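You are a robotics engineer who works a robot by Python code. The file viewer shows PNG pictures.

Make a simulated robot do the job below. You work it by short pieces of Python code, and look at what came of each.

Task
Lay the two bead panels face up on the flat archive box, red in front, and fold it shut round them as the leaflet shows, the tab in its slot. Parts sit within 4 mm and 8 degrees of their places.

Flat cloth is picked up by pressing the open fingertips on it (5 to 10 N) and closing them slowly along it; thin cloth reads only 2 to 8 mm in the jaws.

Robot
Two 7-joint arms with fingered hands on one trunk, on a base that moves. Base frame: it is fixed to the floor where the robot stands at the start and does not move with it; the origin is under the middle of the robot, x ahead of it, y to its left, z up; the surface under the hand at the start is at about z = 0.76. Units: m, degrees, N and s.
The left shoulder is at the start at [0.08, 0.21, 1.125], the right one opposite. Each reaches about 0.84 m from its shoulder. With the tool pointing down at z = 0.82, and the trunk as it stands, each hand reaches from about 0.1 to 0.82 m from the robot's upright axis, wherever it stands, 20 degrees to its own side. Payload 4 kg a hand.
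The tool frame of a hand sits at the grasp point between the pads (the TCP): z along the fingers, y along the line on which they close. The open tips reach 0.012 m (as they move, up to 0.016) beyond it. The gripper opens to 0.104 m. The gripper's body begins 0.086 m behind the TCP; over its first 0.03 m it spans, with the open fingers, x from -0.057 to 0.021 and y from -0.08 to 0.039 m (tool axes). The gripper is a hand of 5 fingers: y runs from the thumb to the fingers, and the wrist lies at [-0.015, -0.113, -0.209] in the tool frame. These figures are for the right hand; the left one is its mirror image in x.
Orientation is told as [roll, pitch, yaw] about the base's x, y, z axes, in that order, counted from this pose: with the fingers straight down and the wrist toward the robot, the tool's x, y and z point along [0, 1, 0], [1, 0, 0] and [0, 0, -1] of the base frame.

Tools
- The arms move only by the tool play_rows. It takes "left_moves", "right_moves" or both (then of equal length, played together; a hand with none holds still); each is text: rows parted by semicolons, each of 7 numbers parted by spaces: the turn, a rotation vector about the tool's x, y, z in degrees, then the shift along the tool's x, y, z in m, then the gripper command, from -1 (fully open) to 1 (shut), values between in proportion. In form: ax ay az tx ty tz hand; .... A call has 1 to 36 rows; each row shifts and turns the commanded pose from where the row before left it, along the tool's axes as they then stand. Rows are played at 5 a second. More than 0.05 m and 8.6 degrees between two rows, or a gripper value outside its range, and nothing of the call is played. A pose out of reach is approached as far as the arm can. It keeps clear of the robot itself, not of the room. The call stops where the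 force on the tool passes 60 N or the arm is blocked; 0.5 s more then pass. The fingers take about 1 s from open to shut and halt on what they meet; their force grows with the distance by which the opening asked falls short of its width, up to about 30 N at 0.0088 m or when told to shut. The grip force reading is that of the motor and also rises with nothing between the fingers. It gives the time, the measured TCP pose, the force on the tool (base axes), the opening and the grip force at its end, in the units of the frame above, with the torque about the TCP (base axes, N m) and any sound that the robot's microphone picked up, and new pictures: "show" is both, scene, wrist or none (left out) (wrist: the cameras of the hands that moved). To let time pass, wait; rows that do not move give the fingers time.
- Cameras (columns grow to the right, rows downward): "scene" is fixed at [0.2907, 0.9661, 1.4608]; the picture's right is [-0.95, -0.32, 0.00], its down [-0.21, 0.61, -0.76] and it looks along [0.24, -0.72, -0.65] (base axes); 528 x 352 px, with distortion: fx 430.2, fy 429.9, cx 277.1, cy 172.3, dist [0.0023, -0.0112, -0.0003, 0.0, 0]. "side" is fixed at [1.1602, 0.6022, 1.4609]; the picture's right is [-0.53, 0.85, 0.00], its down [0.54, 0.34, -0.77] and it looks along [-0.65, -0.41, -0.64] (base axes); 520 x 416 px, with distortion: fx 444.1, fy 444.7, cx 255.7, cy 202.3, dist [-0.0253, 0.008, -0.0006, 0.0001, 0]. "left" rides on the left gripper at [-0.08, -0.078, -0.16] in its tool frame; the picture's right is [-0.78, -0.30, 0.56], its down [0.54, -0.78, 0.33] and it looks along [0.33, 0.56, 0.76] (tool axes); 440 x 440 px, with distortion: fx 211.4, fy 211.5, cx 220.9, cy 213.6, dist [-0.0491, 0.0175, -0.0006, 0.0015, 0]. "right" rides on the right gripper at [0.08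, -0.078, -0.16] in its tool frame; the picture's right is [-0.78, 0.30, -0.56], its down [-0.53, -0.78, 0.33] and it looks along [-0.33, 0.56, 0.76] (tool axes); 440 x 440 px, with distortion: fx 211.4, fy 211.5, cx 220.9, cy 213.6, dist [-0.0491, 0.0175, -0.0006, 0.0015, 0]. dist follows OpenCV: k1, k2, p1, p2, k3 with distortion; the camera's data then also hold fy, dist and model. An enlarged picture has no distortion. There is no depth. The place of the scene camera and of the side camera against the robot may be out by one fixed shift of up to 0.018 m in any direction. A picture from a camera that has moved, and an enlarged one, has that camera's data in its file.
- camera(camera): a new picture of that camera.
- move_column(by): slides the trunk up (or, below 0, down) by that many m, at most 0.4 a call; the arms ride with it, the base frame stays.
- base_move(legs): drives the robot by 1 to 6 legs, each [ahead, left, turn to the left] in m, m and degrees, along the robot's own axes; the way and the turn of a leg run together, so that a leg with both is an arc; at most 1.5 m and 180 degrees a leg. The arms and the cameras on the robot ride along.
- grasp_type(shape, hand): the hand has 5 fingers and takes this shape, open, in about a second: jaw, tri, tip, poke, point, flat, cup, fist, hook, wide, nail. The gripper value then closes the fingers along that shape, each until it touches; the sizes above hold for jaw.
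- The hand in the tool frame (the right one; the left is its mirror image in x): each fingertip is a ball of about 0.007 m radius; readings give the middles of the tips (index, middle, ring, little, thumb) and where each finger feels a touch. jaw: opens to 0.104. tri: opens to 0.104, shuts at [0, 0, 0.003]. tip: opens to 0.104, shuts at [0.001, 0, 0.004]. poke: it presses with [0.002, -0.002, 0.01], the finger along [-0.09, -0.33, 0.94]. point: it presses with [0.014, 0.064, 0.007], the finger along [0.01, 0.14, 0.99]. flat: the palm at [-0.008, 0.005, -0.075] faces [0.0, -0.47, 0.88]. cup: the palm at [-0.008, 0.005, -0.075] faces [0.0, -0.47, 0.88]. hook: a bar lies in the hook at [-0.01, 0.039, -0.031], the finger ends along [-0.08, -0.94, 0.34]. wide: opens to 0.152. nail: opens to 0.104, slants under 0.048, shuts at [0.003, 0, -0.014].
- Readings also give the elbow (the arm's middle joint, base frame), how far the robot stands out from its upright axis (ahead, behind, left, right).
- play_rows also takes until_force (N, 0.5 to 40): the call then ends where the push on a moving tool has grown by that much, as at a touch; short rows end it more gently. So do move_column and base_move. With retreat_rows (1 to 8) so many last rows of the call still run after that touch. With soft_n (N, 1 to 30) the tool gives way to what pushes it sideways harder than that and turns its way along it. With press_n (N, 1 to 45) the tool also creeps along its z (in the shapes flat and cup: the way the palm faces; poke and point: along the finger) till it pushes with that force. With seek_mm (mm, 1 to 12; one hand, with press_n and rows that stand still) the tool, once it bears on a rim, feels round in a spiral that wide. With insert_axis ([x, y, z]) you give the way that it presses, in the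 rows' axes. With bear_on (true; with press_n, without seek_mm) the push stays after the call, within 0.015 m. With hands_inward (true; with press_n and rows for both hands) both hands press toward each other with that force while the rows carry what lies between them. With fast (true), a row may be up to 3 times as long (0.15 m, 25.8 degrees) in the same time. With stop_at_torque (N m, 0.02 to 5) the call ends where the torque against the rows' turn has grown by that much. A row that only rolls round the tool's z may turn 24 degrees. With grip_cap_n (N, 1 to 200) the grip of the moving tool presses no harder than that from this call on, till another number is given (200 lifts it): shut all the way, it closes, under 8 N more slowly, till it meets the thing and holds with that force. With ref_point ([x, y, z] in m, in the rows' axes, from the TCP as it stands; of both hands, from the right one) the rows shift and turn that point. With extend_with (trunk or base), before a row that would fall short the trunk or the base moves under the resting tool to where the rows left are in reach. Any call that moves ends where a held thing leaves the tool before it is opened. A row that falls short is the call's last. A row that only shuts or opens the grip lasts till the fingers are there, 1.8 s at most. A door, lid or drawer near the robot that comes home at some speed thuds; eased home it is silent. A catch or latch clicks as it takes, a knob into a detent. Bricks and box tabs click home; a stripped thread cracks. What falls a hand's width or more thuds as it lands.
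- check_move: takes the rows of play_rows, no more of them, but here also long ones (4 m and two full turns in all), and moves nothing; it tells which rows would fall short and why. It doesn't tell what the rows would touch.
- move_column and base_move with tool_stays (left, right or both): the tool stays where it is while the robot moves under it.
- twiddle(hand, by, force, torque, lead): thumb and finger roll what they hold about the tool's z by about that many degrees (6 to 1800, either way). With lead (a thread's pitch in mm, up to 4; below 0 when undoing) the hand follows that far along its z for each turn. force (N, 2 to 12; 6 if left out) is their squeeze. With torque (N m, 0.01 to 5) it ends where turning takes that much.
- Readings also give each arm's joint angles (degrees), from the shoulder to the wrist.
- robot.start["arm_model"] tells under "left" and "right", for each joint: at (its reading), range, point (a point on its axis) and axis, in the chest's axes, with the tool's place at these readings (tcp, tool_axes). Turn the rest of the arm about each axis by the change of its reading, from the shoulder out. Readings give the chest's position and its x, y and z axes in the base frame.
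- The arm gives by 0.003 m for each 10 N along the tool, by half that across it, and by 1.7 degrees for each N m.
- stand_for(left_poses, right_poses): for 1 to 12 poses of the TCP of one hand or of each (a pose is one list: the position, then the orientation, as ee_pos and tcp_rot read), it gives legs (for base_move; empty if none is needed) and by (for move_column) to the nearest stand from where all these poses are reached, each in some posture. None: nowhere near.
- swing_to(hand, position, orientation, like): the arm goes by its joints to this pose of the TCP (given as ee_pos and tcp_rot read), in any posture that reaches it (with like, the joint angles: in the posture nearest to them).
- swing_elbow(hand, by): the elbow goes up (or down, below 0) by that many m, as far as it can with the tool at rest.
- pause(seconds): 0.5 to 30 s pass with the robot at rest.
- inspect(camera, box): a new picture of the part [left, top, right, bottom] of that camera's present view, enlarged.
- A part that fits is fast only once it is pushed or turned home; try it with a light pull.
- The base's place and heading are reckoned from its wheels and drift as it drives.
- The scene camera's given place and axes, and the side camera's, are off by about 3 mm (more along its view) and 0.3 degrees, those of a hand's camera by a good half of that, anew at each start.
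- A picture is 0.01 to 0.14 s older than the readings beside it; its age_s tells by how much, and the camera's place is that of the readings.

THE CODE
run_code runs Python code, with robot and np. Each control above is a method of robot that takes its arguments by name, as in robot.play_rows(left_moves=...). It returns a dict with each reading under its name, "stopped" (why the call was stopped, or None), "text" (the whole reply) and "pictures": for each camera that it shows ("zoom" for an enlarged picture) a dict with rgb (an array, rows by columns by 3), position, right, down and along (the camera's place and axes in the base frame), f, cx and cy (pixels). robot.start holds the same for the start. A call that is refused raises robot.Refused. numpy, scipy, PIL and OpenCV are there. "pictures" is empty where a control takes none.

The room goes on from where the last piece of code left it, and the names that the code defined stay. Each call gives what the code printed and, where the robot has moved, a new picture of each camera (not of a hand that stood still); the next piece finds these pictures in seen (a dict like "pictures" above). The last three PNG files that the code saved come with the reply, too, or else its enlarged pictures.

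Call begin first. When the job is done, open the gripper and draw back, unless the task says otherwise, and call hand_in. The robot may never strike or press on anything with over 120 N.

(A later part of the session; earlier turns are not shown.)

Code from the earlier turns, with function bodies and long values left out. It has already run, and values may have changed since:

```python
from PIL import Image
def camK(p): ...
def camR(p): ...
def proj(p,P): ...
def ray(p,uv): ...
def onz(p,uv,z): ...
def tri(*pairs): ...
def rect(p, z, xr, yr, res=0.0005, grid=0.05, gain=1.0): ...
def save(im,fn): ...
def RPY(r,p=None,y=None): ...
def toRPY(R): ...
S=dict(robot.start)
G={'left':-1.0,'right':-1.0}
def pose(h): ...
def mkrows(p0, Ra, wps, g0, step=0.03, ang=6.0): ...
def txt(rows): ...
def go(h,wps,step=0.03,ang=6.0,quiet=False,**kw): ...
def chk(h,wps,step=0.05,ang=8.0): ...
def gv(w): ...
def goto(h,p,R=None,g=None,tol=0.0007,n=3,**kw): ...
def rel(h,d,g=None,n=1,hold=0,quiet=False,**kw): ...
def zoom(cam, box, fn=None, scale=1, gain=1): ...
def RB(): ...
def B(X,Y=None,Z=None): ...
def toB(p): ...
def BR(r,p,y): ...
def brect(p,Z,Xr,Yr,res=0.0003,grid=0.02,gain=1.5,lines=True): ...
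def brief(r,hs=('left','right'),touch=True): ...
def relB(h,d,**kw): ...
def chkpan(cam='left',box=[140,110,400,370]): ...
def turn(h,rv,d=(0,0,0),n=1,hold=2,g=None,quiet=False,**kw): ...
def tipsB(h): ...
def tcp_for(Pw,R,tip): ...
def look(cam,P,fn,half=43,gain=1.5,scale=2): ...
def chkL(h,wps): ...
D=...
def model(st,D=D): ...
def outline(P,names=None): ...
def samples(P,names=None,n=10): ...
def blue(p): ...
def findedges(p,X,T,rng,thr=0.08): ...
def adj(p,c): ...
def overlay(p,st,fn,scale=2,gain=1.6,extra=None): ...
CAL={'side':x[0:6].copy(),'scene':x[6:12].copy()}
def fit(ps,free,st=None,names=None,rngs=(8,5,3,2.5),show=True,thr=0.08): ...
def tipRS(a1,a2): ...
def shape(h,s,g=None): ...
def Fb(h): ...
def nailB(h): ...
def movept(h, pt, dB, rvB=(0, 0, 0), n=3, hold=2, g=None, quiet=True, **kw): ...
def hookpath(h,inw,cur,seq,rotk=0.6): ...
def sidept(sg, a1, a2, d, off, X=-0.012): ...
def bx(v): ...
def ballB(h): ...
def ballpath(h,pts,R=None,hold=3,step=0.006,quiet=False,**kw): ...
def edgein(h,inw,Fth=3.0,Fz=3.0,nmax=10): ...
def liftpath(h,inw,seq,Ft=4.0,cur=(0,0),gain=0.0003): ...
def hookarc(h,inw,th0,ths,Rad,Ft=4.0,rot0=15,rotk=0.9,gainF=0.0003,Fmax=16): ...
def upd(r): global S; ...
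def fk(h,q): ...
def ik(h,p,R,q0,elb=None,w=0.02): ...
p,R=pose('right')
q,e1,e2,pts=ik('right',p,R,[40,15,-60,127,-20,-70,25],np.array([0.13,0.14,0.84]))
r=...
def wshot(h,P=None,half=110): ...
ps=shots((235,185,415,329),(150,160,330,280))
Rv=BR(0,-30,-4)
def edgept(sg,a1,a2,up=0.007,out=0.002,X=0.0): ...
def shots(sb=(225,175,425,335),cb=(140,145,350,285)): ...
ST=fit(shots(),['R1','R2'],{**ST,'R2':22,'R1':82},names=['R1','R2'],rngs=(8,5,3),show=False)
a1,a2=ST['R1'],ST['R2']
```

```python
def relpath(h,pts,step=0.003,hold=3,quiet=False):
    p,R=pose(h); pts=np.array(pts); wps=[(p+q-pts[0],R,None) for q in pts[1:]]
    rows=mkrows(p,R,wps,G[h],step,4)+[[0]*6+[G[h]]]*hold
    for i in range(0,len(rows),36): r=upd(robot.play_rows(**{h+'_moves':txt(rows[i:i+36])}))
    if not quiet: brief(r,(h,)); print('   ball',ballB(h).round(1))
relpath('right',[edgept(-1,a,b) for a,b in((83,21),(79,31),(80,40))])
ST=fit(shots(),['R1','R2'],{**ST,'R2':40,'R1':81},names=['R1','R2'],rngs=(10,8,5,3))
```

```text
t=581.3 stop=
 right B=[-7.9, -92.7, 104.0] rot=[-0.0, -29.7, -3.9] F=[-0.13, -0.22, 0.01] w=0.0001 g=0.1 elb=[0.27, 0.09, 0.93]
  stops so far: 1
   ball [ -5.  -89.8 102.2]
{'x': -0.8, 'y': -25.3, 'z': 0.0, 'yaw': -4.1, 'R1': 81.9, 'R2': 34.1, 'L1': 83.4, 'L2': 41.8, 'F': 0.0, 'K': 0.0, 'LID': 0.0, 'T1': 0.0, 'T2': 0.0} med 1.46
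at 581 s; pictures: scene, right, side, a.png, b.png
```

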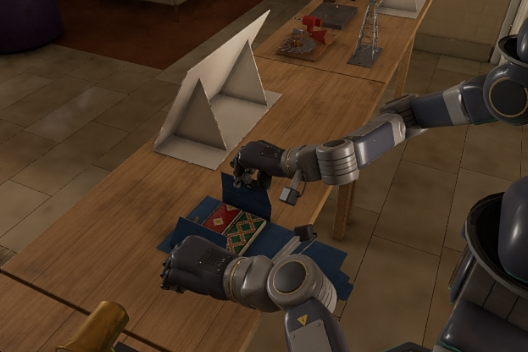

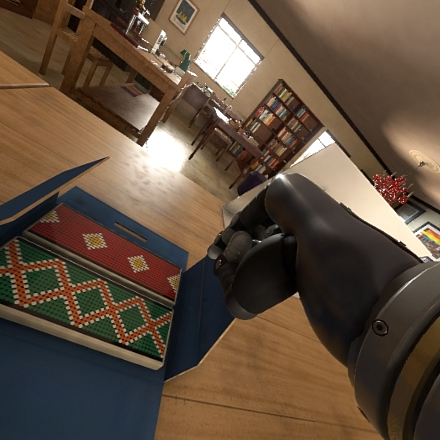

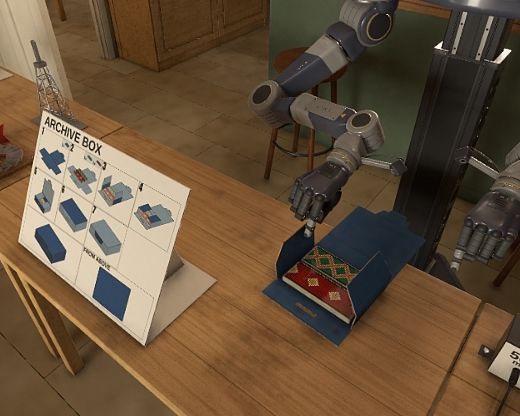

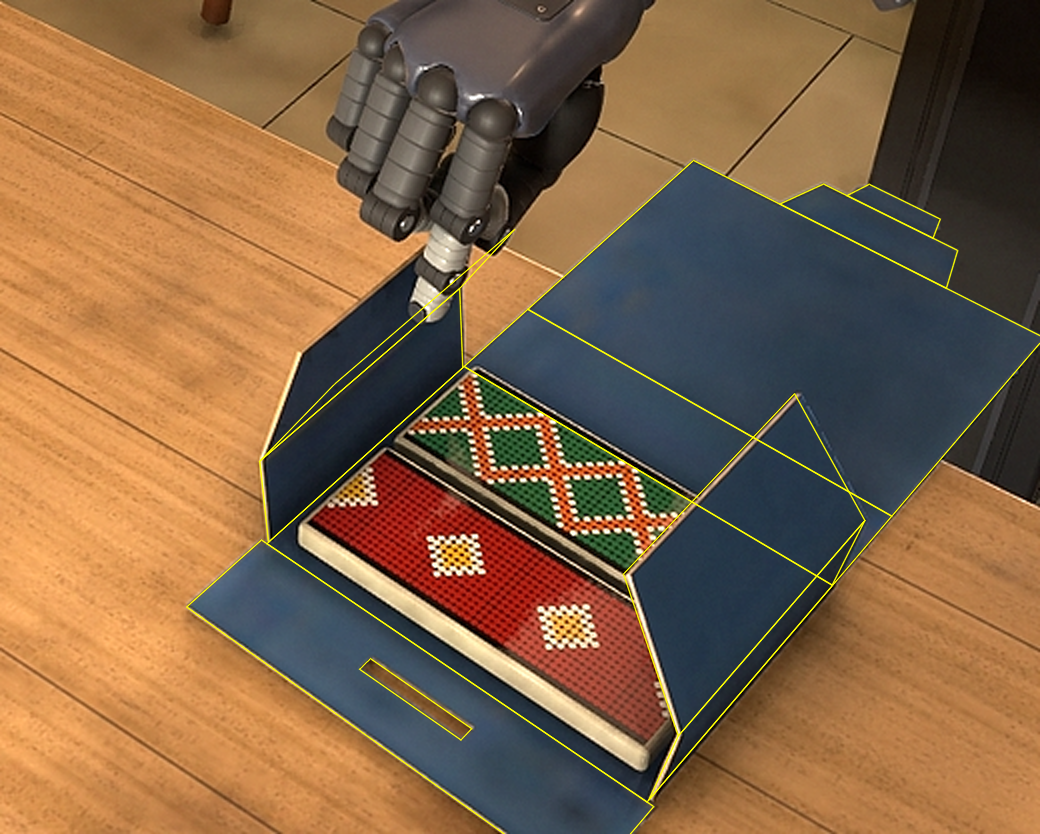

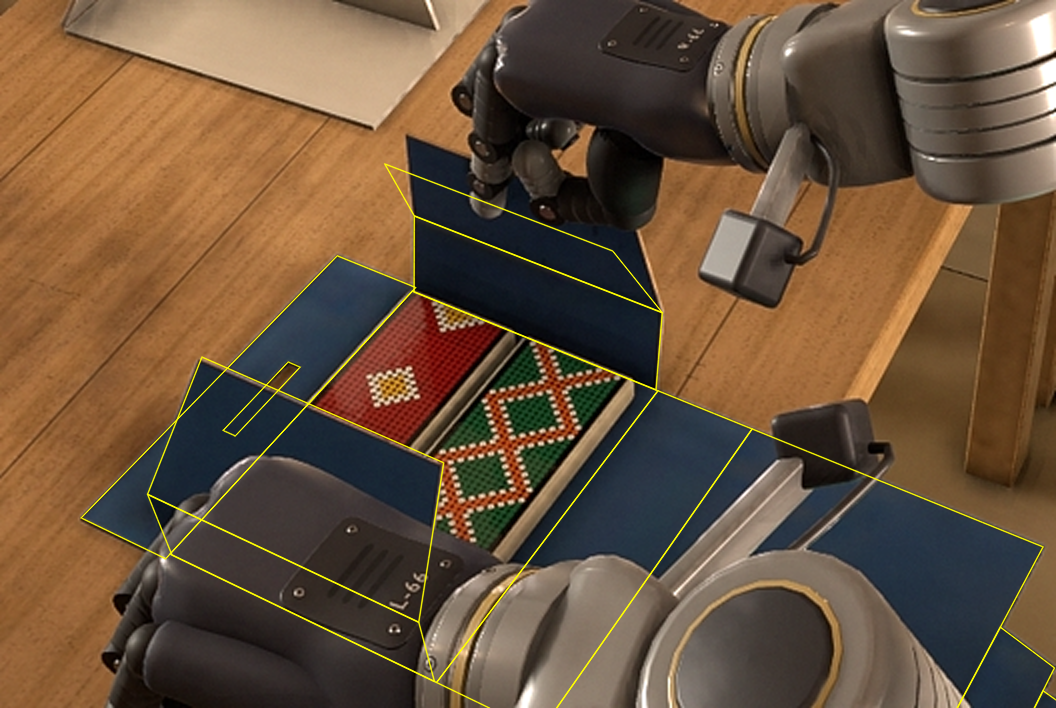

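```python
relB('right',[0,0,0.06],n=5,quiet=True)
ST=fit(shots(),['R1','R2'],{**ST,'R2':22,'R1':82},names=['R1','R2'],rngs=(8,5,3),show=False)
relB('right',[-0.04,-0.02,0.02],n=3,quiet=True)
shape('right','flat'); print(S['right_fingertips']); print(tipsB('right').round(1))
p,R=pose('right'); PALM={'right':np.array([-0.008,0.005,-0.075]),'left':np.array([0.008,0.005,-0.075])}
print(toB(p+R@PALM['right'])*1000)
look('side',p+R@PALM['right'],'a.png',half=60); look('scene',p+R@PALM['right'],'b.png',half=70,gain=2); look('left',p+R@PALM['right'],'c.png',half=110,gain=2)
```

```text
{'x': -0.8, 'y': -25.3, 'z': 0.0, 'yaw': -4.1, 'R1': 81.4, 'R2': 20.3, 'L1': 83.4, 'L2': 41.8, 'F': 0.0, 'K': 0.0, 'LID': 0.0, 'T1': 0.0, 'T2': 0.0} med 1.24
[[0.0109, 0.0951, -0.0229], [-0.0106, 0.1003, -0.0127], [-0.0318, 0.0906, -0.0163], [-0.0557, 0.0695, -0.0299], [0.0419, 0.0551, -0.0468]]
[[  25.4 -105.7  252.7]
 [  33.4 -127.8  246.4]
 [  21.8 -148.2  244.7]
 [  -4.9 -170.3  246.1]
 [ -19.   -71.5  253.7]]
[ -79.76924309 -117.33987131  253.32465693]
at 585 s; pictures: scene, right, side, a.png, b.png, c.png
```

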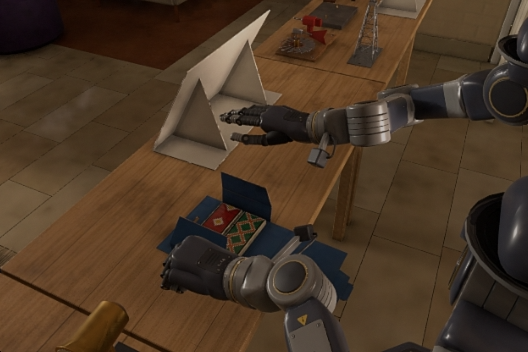

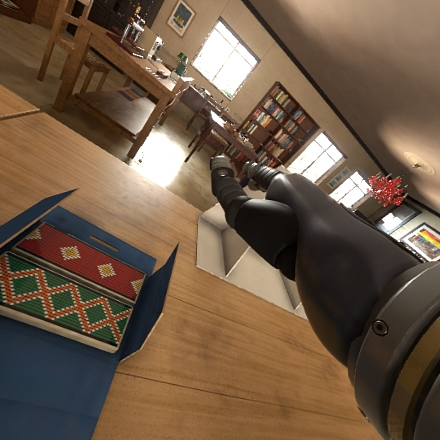

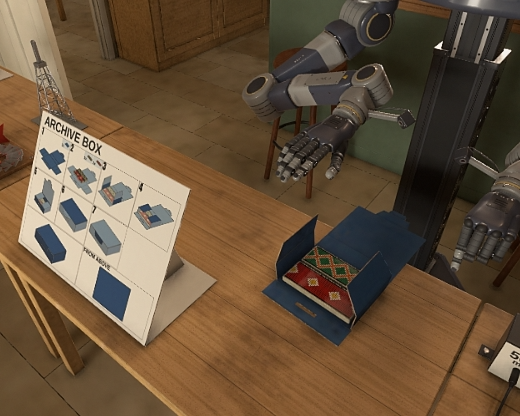

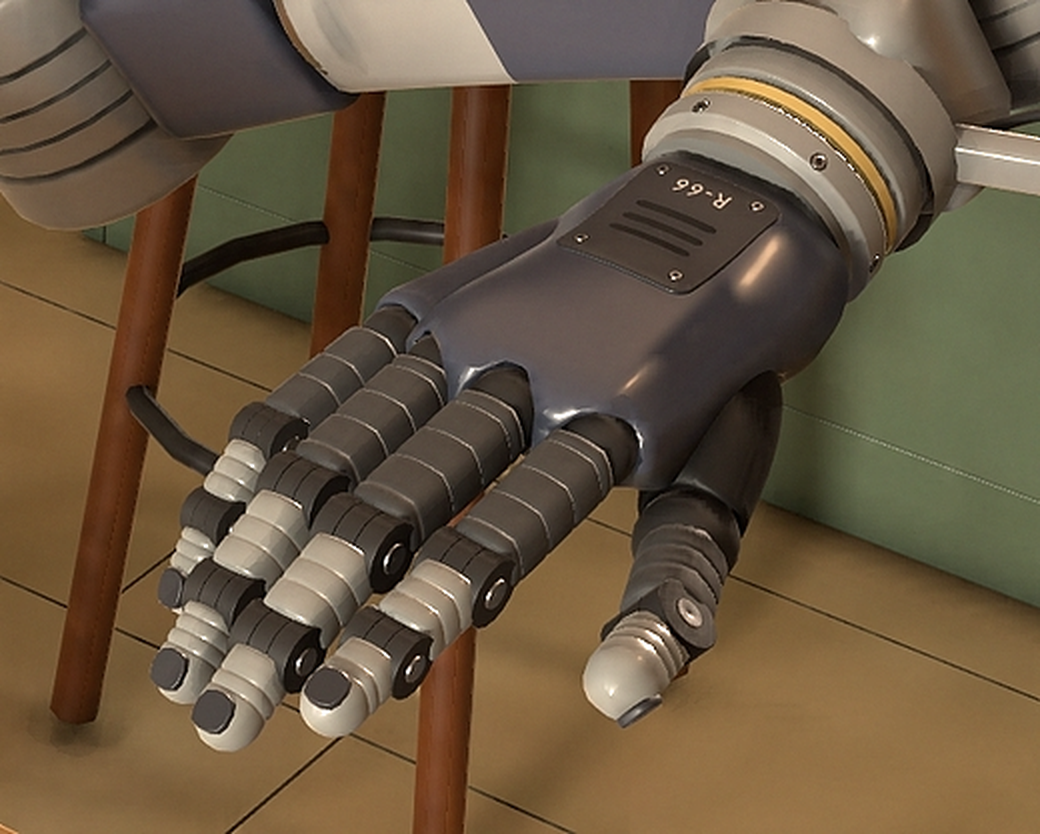

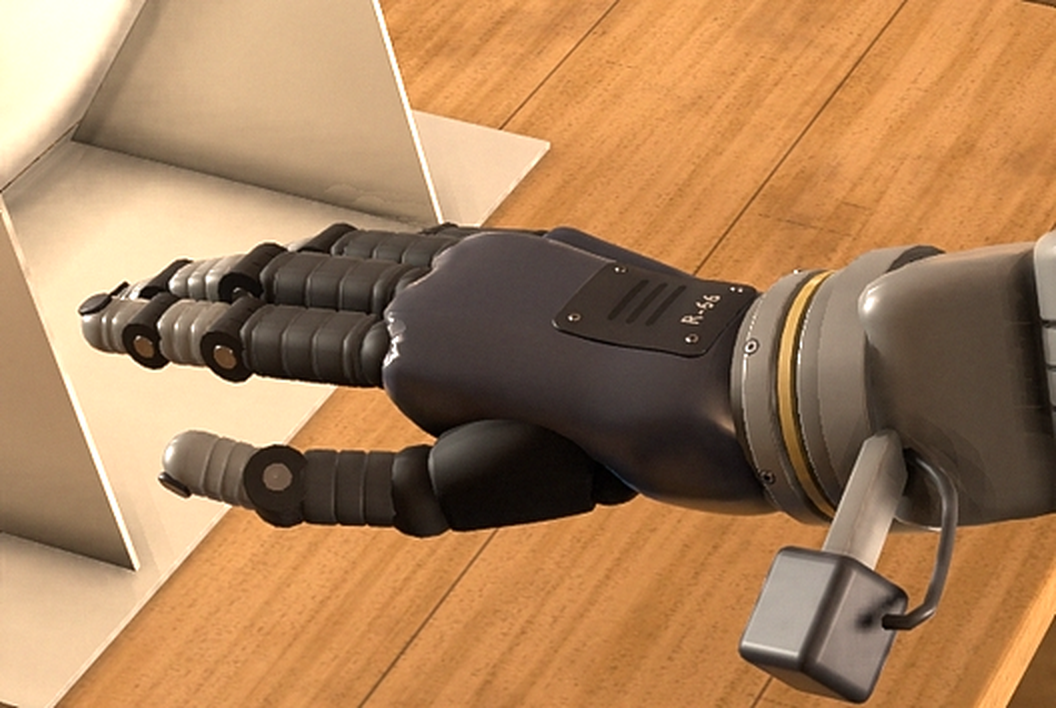

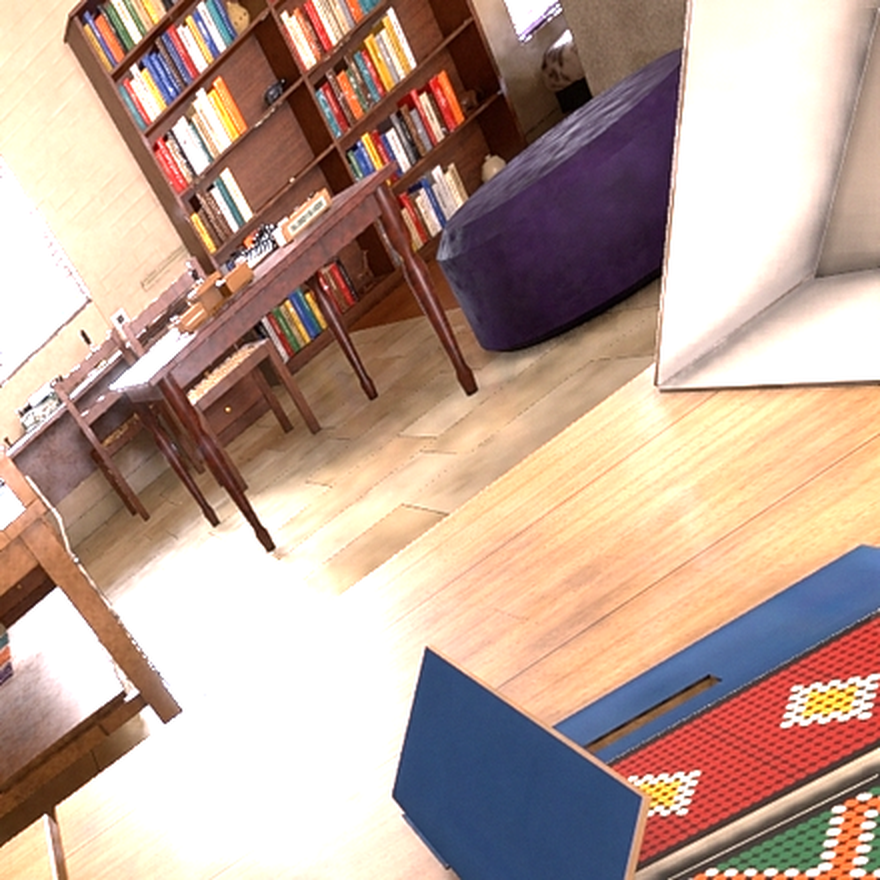

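```python
FNG={'right':PALM['right']+np.array([-0.010,0,0])+0.080*np.array([0,0.88,0.47])+0.009*np.array([0,-0.47,0.88])}
FNG['left']=FNG['right']*[-1,1,1]
Rf=BR(0,-35,70)
w=[(tcp_for(edgept(-1,81.5,21,0.08,0),BR(0,-33,30),FNG['right']),BR(0,-33,30),None),(tcp_for(edgept(-1,81.5,21,0.05,0),Rf,FNG['right']),Rf,None),(tcp_for(edgept(-1,81.5,21,0.012,0),Rf,FNG['right']),Rf,None)]
chk('right',w); go('right',w); print(tipsB('right').round(1))
relB('right',[0,0,-0.018],n=12,until_force=1.2); relB('right',[0,0,0],hold=3)
ST=fit(shots(),['R1','R2'],{**ST,'R2':22,'R1':82},names=['R1','R2'],rngs=(8,5,3))
```

```text
every row is in reach
right fingertips at the last pose, as now bent (base frame): [[0.558, 0.365, 0.884], [0.582, 0.364, 0.879], [0.597, 0.346, 0.875], [0.607, 0.312, 0.875], [0.509, 0.337, 0.88]]
t=588.2 stop=
 right B=[-39.0, -140.6, 50.8] rot=[-0.3, -35.0, 70.4] F=[-0.48, -0.25, -0.1] w=0.0960 g=0.1 elb=[0.24, -0.02, 1.09]
  stops so far: 1
[[ -28.8  -75.3  126.3]
 [  -3.   -73.   128. ]
 [  13.6  -89.3  125.6]
 [  25.4 -120.3  123.8]
 [ -71.3 -107.9  121.9]]
t=590.9 stop=
 right B=[-38.0, -143.1, 31.5] rot=[-0.3, -35.1, 70.2] F=[-0.0, 1.0, 0.5] w=0.0960 g=0.0 elb=[0.24, -0.02, 1.07]
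  stops so far: 1
t=591.8 stop=
 right B=[-37.9, -143.2, 31.5] rot=[-0.3, -35.1, 70.2] F=[0.0, -0.3, 0.3] w=0.0960 g=0.1 elb=[0.24, -0.02, 1.07]
  stops so far: 1
{'x': -0.8, 'y': -25.3, 'z': 0.0, 'yaw': -4.1, 'R1': 87.1, 'R2': 13.1, 'L1': 83.4, 'L2': 41.8, 'F': 0.0, 'K': 0.0, 'LID': 0.0, 'T1': 0.0, 'T2': 0.0} med 0.66
at 592 s; pictures: scene, right, side, a.png, b.png
```

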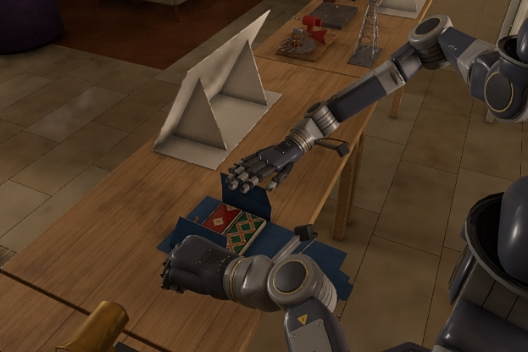

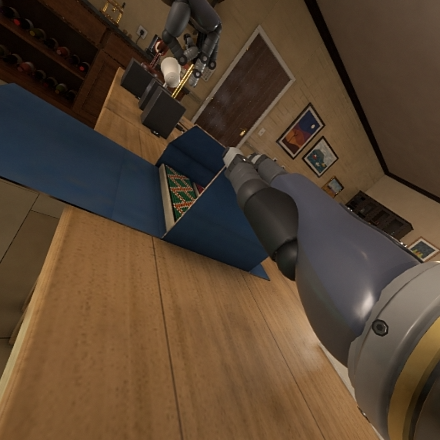

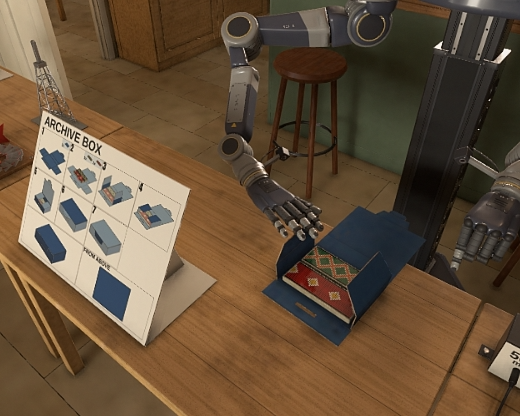

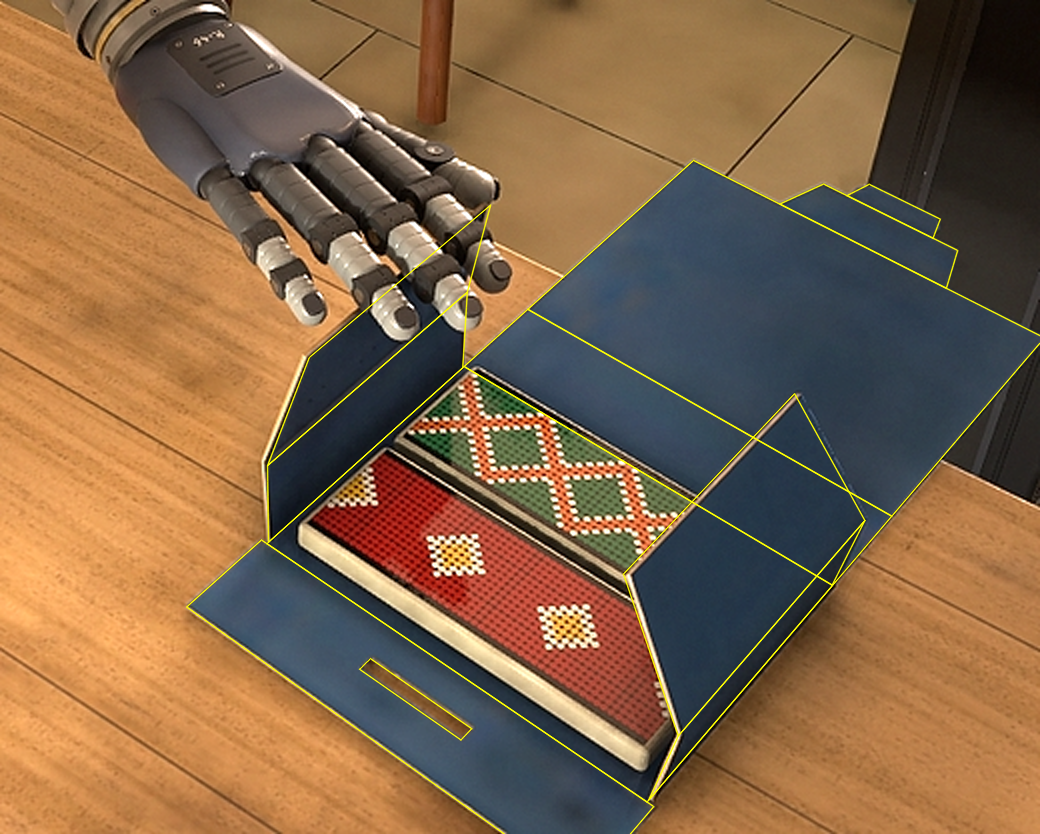

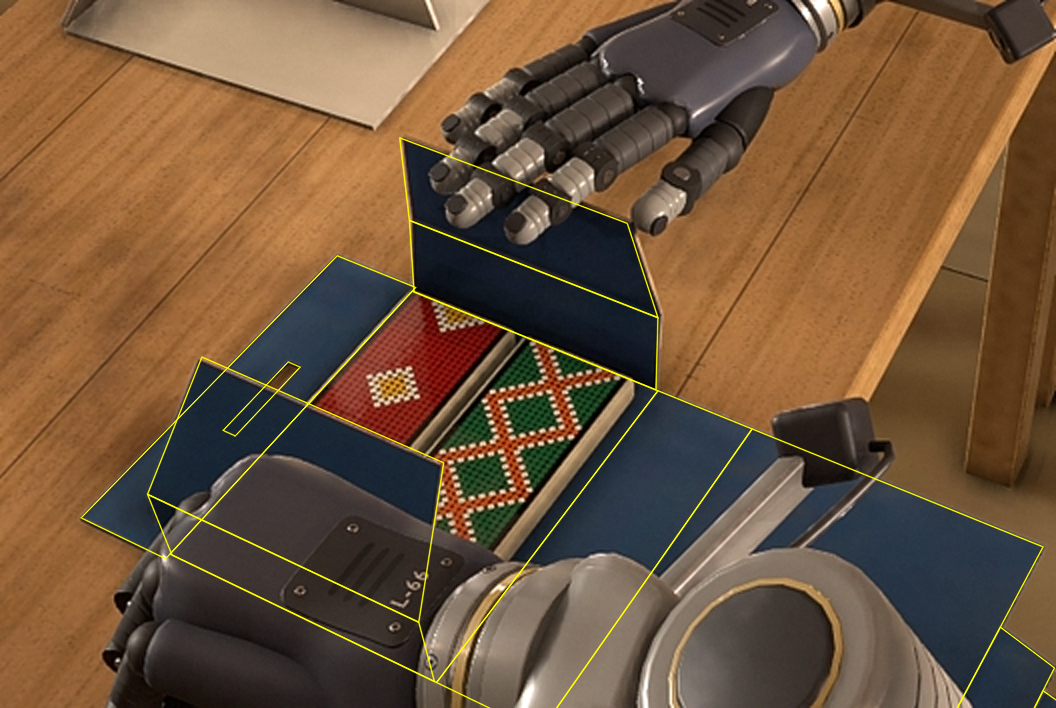

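```python
import inspect as _ins
ST['R1']=82;ST['R2']=21
a=zoom('side',(200,150,450,350),'a.png',2,1.2)
b=zoom('scene',(110,100,380,290),'b.png',2,1.2)
c=robot.camera(camera='right')['pictures']['right']
Image.fromarray(c['rgb']).resize((880,880),Image.LANCZOS).save('c.png')
print(tipsB('right').round(1), toB(pose('right')[0]), Fb('right'))
print([k for k in S])
```

```text
[[ -27.6  -78.1  107.1]
 [  -1.8  -75.8  108.8]
 [  14.8  -92.7  107.1]
 [  26.5 -123.1  104.6]
 [ -68.9 -110.9  102.5]] [-0.03786018 -0.14319604  0.0315    ] [ 0.00125978 -0.30149364  0.3       ]
['stopped', 'text', 't', 'left_ee_pos', 'left_tcp_rot', 'left_wrist_force', 'left_mean force', 'left_moment', 'left_width', 'left_grasp_force', 'left_shape', 'left_fingertips', 'left_joint angles', 'left_elbow', 'right_ee_pos', 'right_tcp_rot', 'right_wrist_force', 'right_mean force', 'right_moment', 'right_width', 'right_grasp_force', 'right_shape', 'right_fingertips', 'right_joint angles', 'right_elbow', "right joints allow a turn about the tool's z of", 'trunk travel left (down, up)', 'robot x, y, heading', 'stands out', 'chest position', 'chest axes', 'stops so far']
at 592 s; pictures: a.png, b.png, c.png
```

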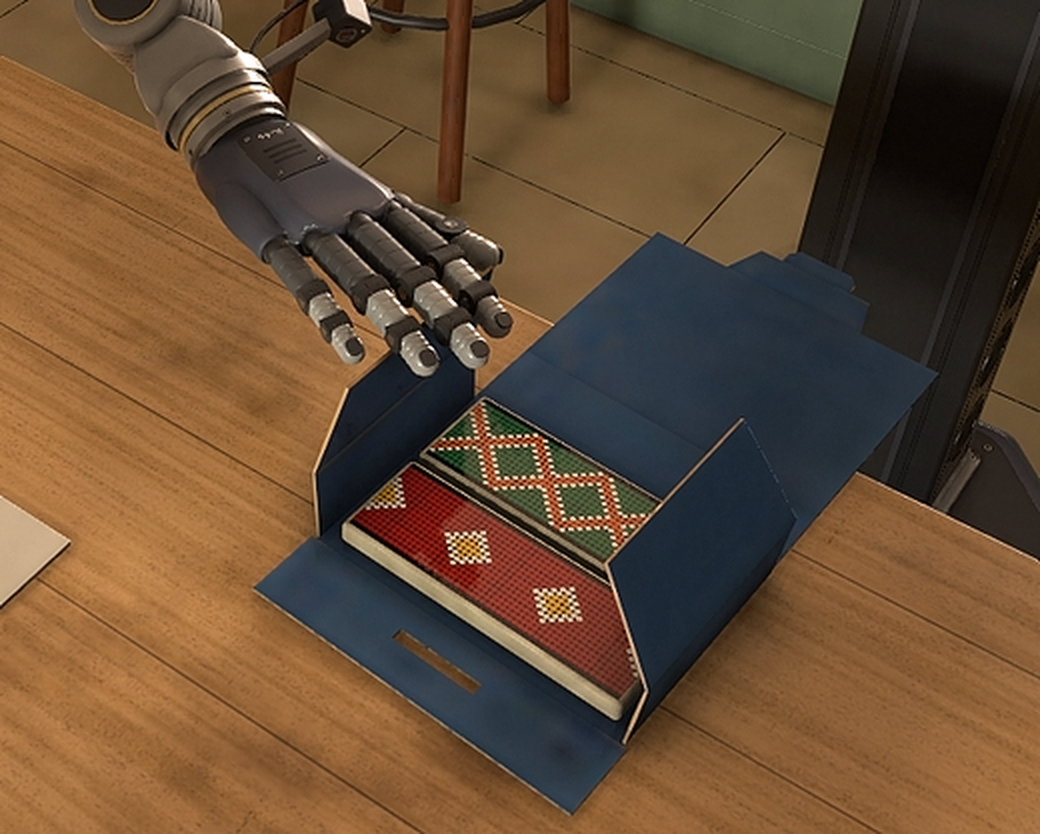

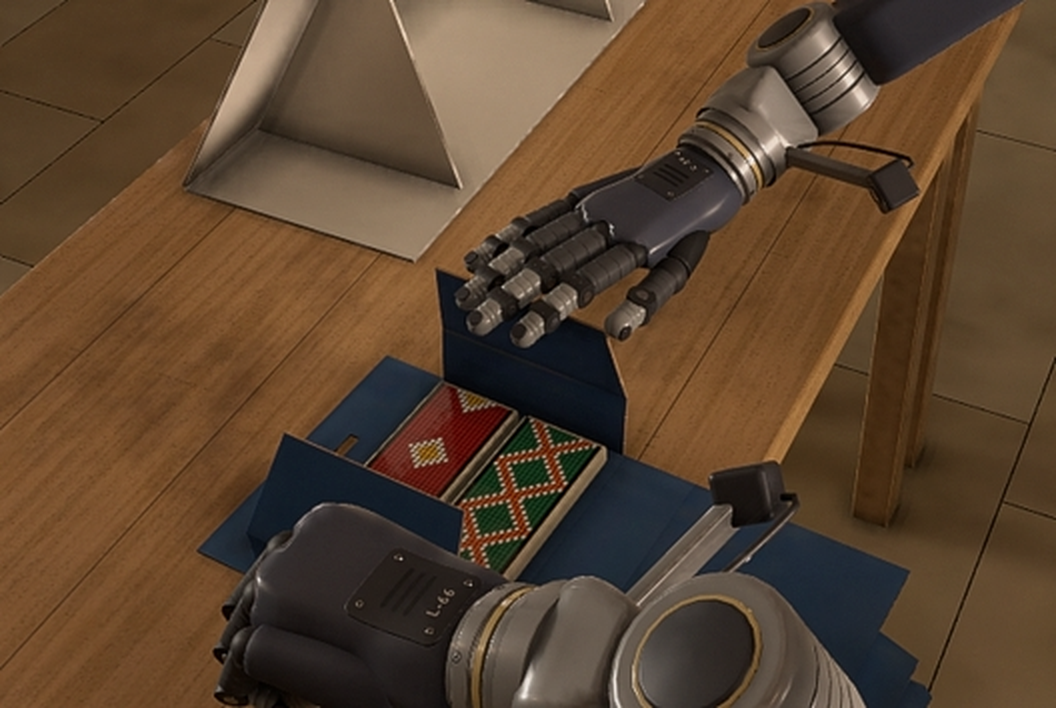

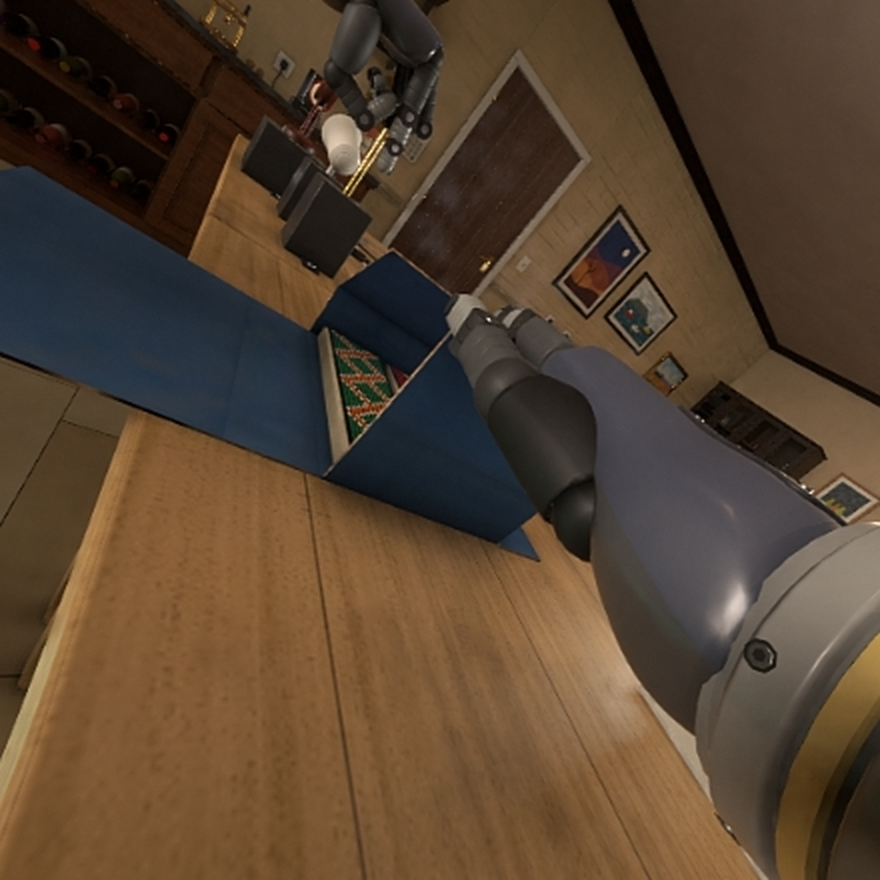

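```python
print('edge',toB(edgept(-1,82,21,0,0)).round(4))
print(S['right_fingertips'])
for i in range(3):
    r=relB('right',[0,0.002,-0.003],hold=3,quiet=True); print(toB(pose('right')[0]).round(4),Fb('right').round(2))
ps=shots()
st=fit(ps,['R1','R2'],names=['R1','R2'])
```

```text
edge [-0.0066 -0.1063  0.1039]
[[0.0122, 0.0965, -0.0247], [-0.0113, 0.1063, -0.0197], [-0.0326, 0.0969, -0.0241], [-0.054, 0.0753, -0.0361], [0.0399, 0.0571, -0.0469]]
[-0.0388 -0.1417  0.0306] [-0.15  0.27  1.85]
[-0.0389 -0.1386  0.0289] [-0.31  0.68  3.83]
[-0.0385 -0.1365  0.0258] [-0.33  0.7   4.47]
{'x': -0.8, 'y': -25.3, 'z': 0.0, 'yaw': -4.1, 'R1': 72.6, 'R2': 43.9, 'L1': 83.4, 'L2': 41.8, 'F': 0.0, 'K': 0.0, 'LID': 0.0, 'T1': 0.0, 'T2': 0.0} med 0.9
at 595 s; pictures: scene, right, side, a.png, b.png
```

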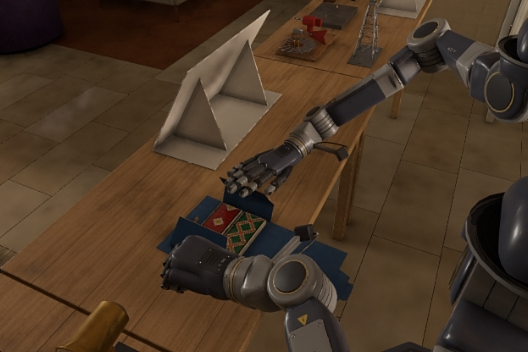

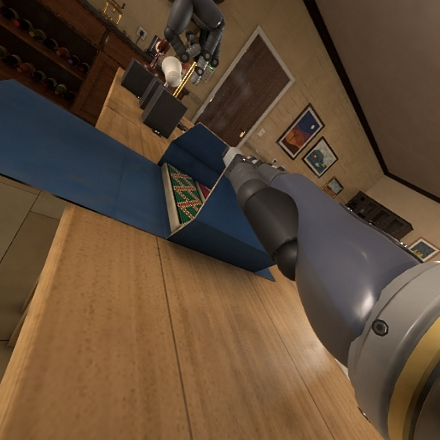

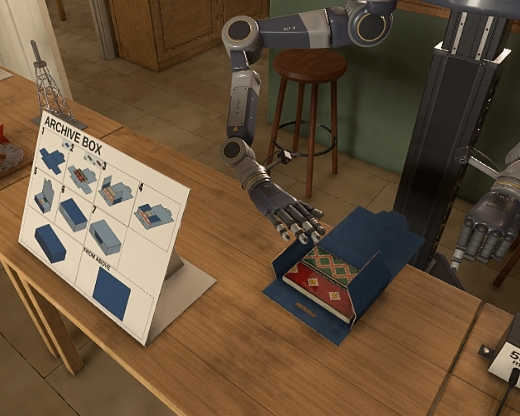

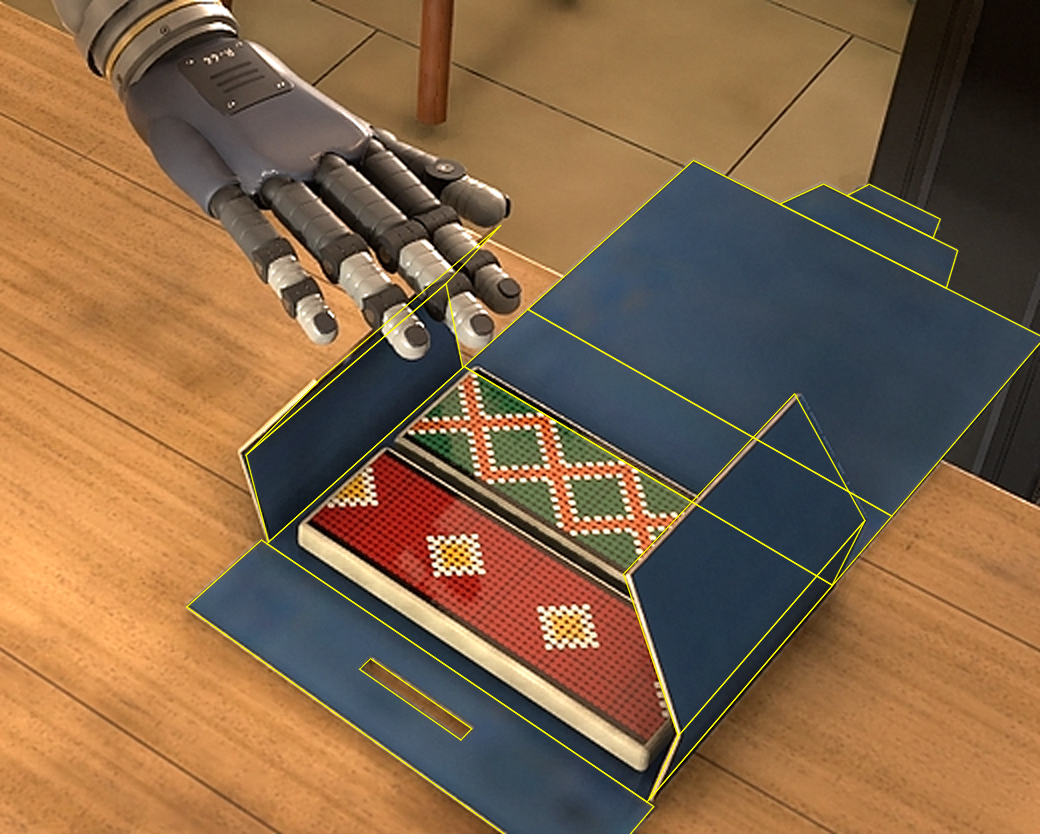

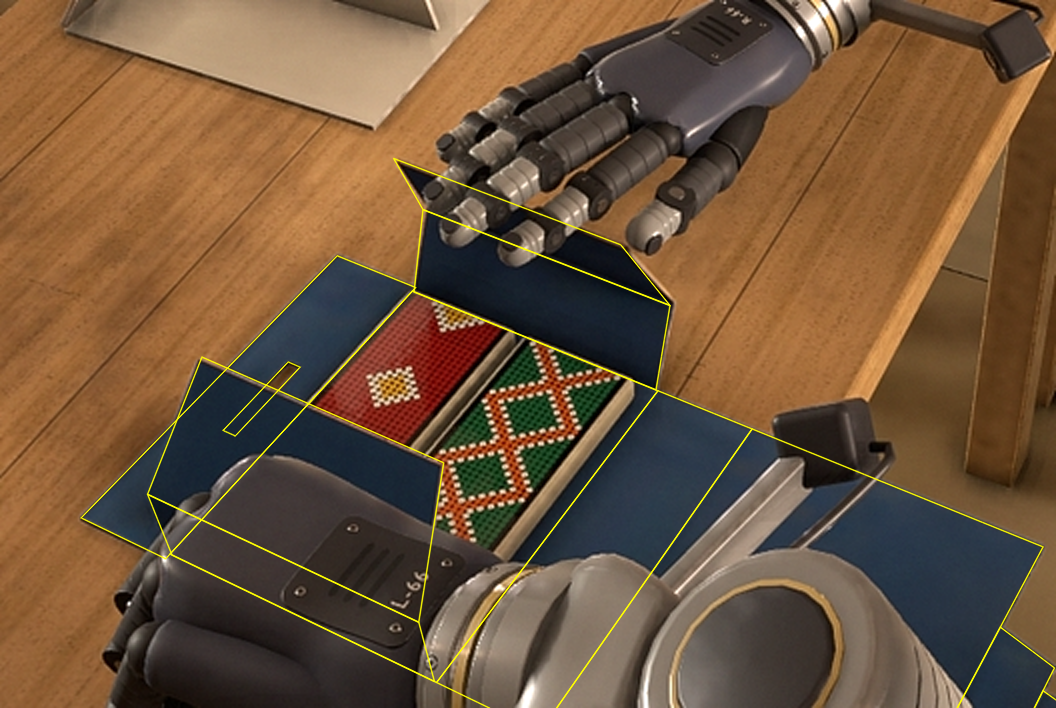

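```python
pts=[edgept(-1,a,b) for a,b in [(72.6,43.9),(78,47),(82,53),(85,60),(86,66)]]
print([toB(p).round(4) for p in pts])
relpath('right',pts)
print(Fb('right').round(2))
ps=shots()
st=fit(ps,['R1','R2'],st={**ST,'R1':86,'R2':66},names=['R1','R2'])
p,R=pose('right'); print('palm',toB(p+R@np.array([-0.008,0.005,-0.075])), tipsB('right').round(1))
```

```text
[array([-0.0062, -0.1017,  0.1047]), array([-0.0054, -0.0899,  0.1013]), array([-0.0046, -0.0787,  0.0951]), array([-0.0039, -0.0695,  0.0873]), array([-0.0036, -0.0648,  0.0811])]
t=600.0 stop=
 right B=[-37.1, -101.3, -0.9] rot=[-0.3, -35.2, 70.2] F=[-0.14, 0.68, 1.47] w=0.0002 g=0.0 elb=[0.26, 0.0, 1.04]
   touch(B) [[-26.5, -40.1, 63.3], None, None, None, None]
  stops so far: 1
   ball [-25.9 -36.6  69.9]
[-0.14  0.68  1.47]
{'x': -0.8, 'y': -25.3, 'z': 0.0, 'yaw': -4.1, 'R1': 101.9, 'R2': 43.2, 'L1': 83.4, 'L2': 41.8, 'F': 0.0, 'K': 0.0, 'LID': 0.0, 'T1': 0.0, 'T2': 0.0} med 1.06
palm [-0.04317651 -0.14072818  0.06330142] [[-25.9 -36.6  69.9]
 [ -0.7 -33.9  75.3]
 [ 14.8 -50.9  75.1]
 [ 27.3 -81.3  72.2]
 [-69.7 -69.   70.2]]
at 600 s; pictures: scene, right, side, a.png, b.png
```

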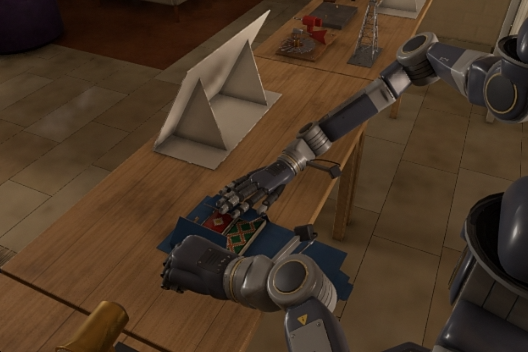

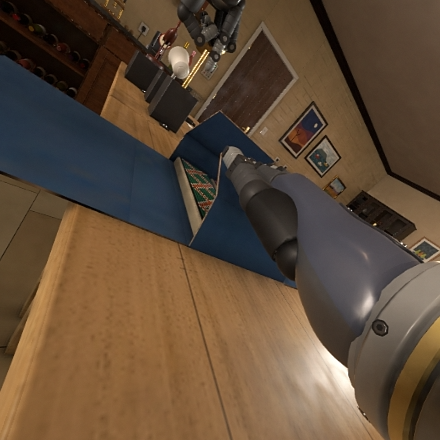

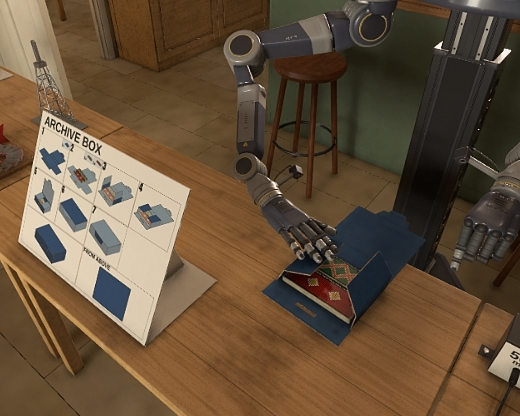

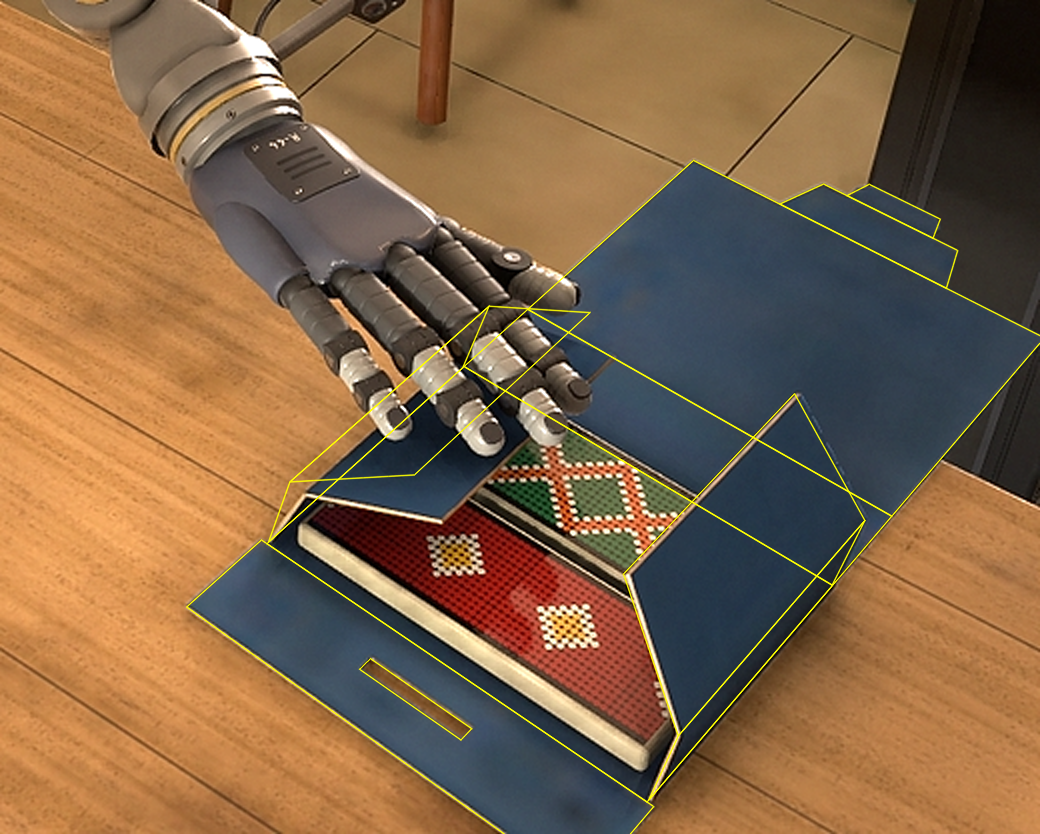

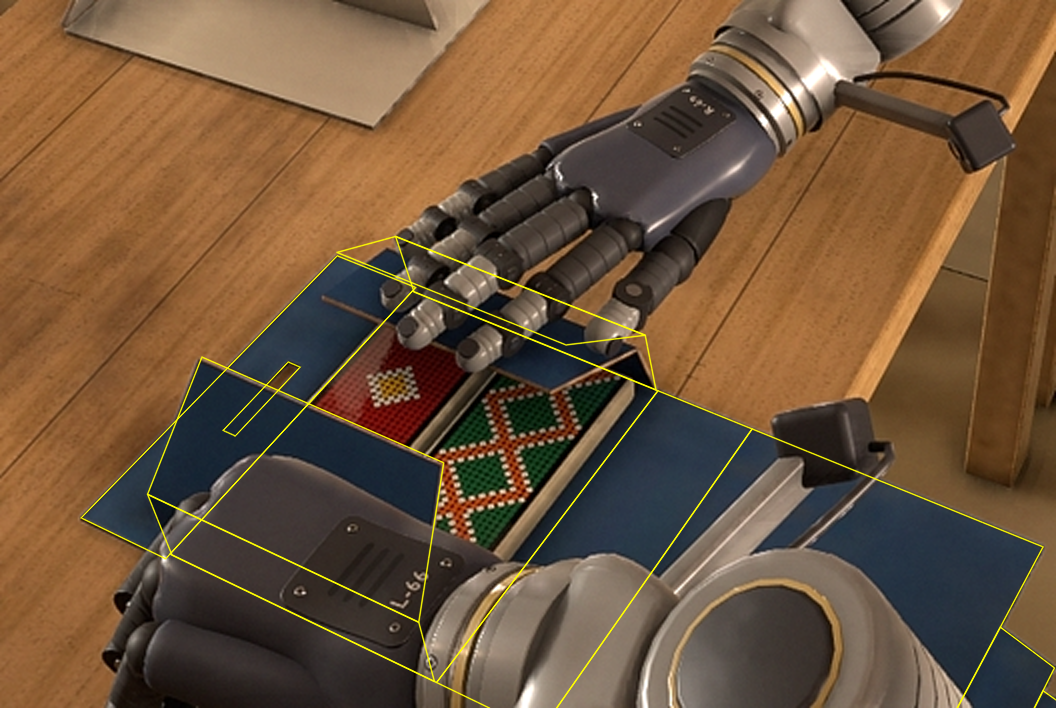

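```python
p,R=pose('right')
go('right',[(p+RB()@np.array([0,-0.012,0.03]),R,None),(p+RB()@np.array([0,-0.02,0.055]),R,None)],step=0.008)
ps=shots()
st=fit(ps,['R1','R2'],st={**ST,'R1':84,'R2':28},names=['R1','R2'])
print(tipsB('right').round(1))
```

```text
t=602.6 stop=
 right B=[-36.7, -120.4, 55.8] rot=[-0.3, -35.0, 70.2] F=[-0.02, 0.2, 0.3] w=0.0963 g=0.1 elb=[0.25, -0.01, 1.08]
  stops so far: 1
{'x': -0.8, 'y': -25.3, 'z': 0.0, 'yaw': -4.1, 'R1': 88.9, 'R2': 28.1, 'L1': 83.4, 'L2': 41.8, 'F': 0.0, 'K': 0.0, 'LID': 0.0, 'T1': 0.0, 'T2': 0.0} med 0.55
[[-2.650e+01 -5.560e+01  1.318e+02]
 [-1.000e-01 -5.280e+01  1.317e+02]
 [ 1.660e+01 -7.090e+01  1.312e+02]
 [ 2.780e+01 -1.002e+02  1.288e+02]
 [-6.910e+01 -8.780e+01  1.268e+02]]
at 603 s; pictures: scene, right, side, a.png, b.png
```

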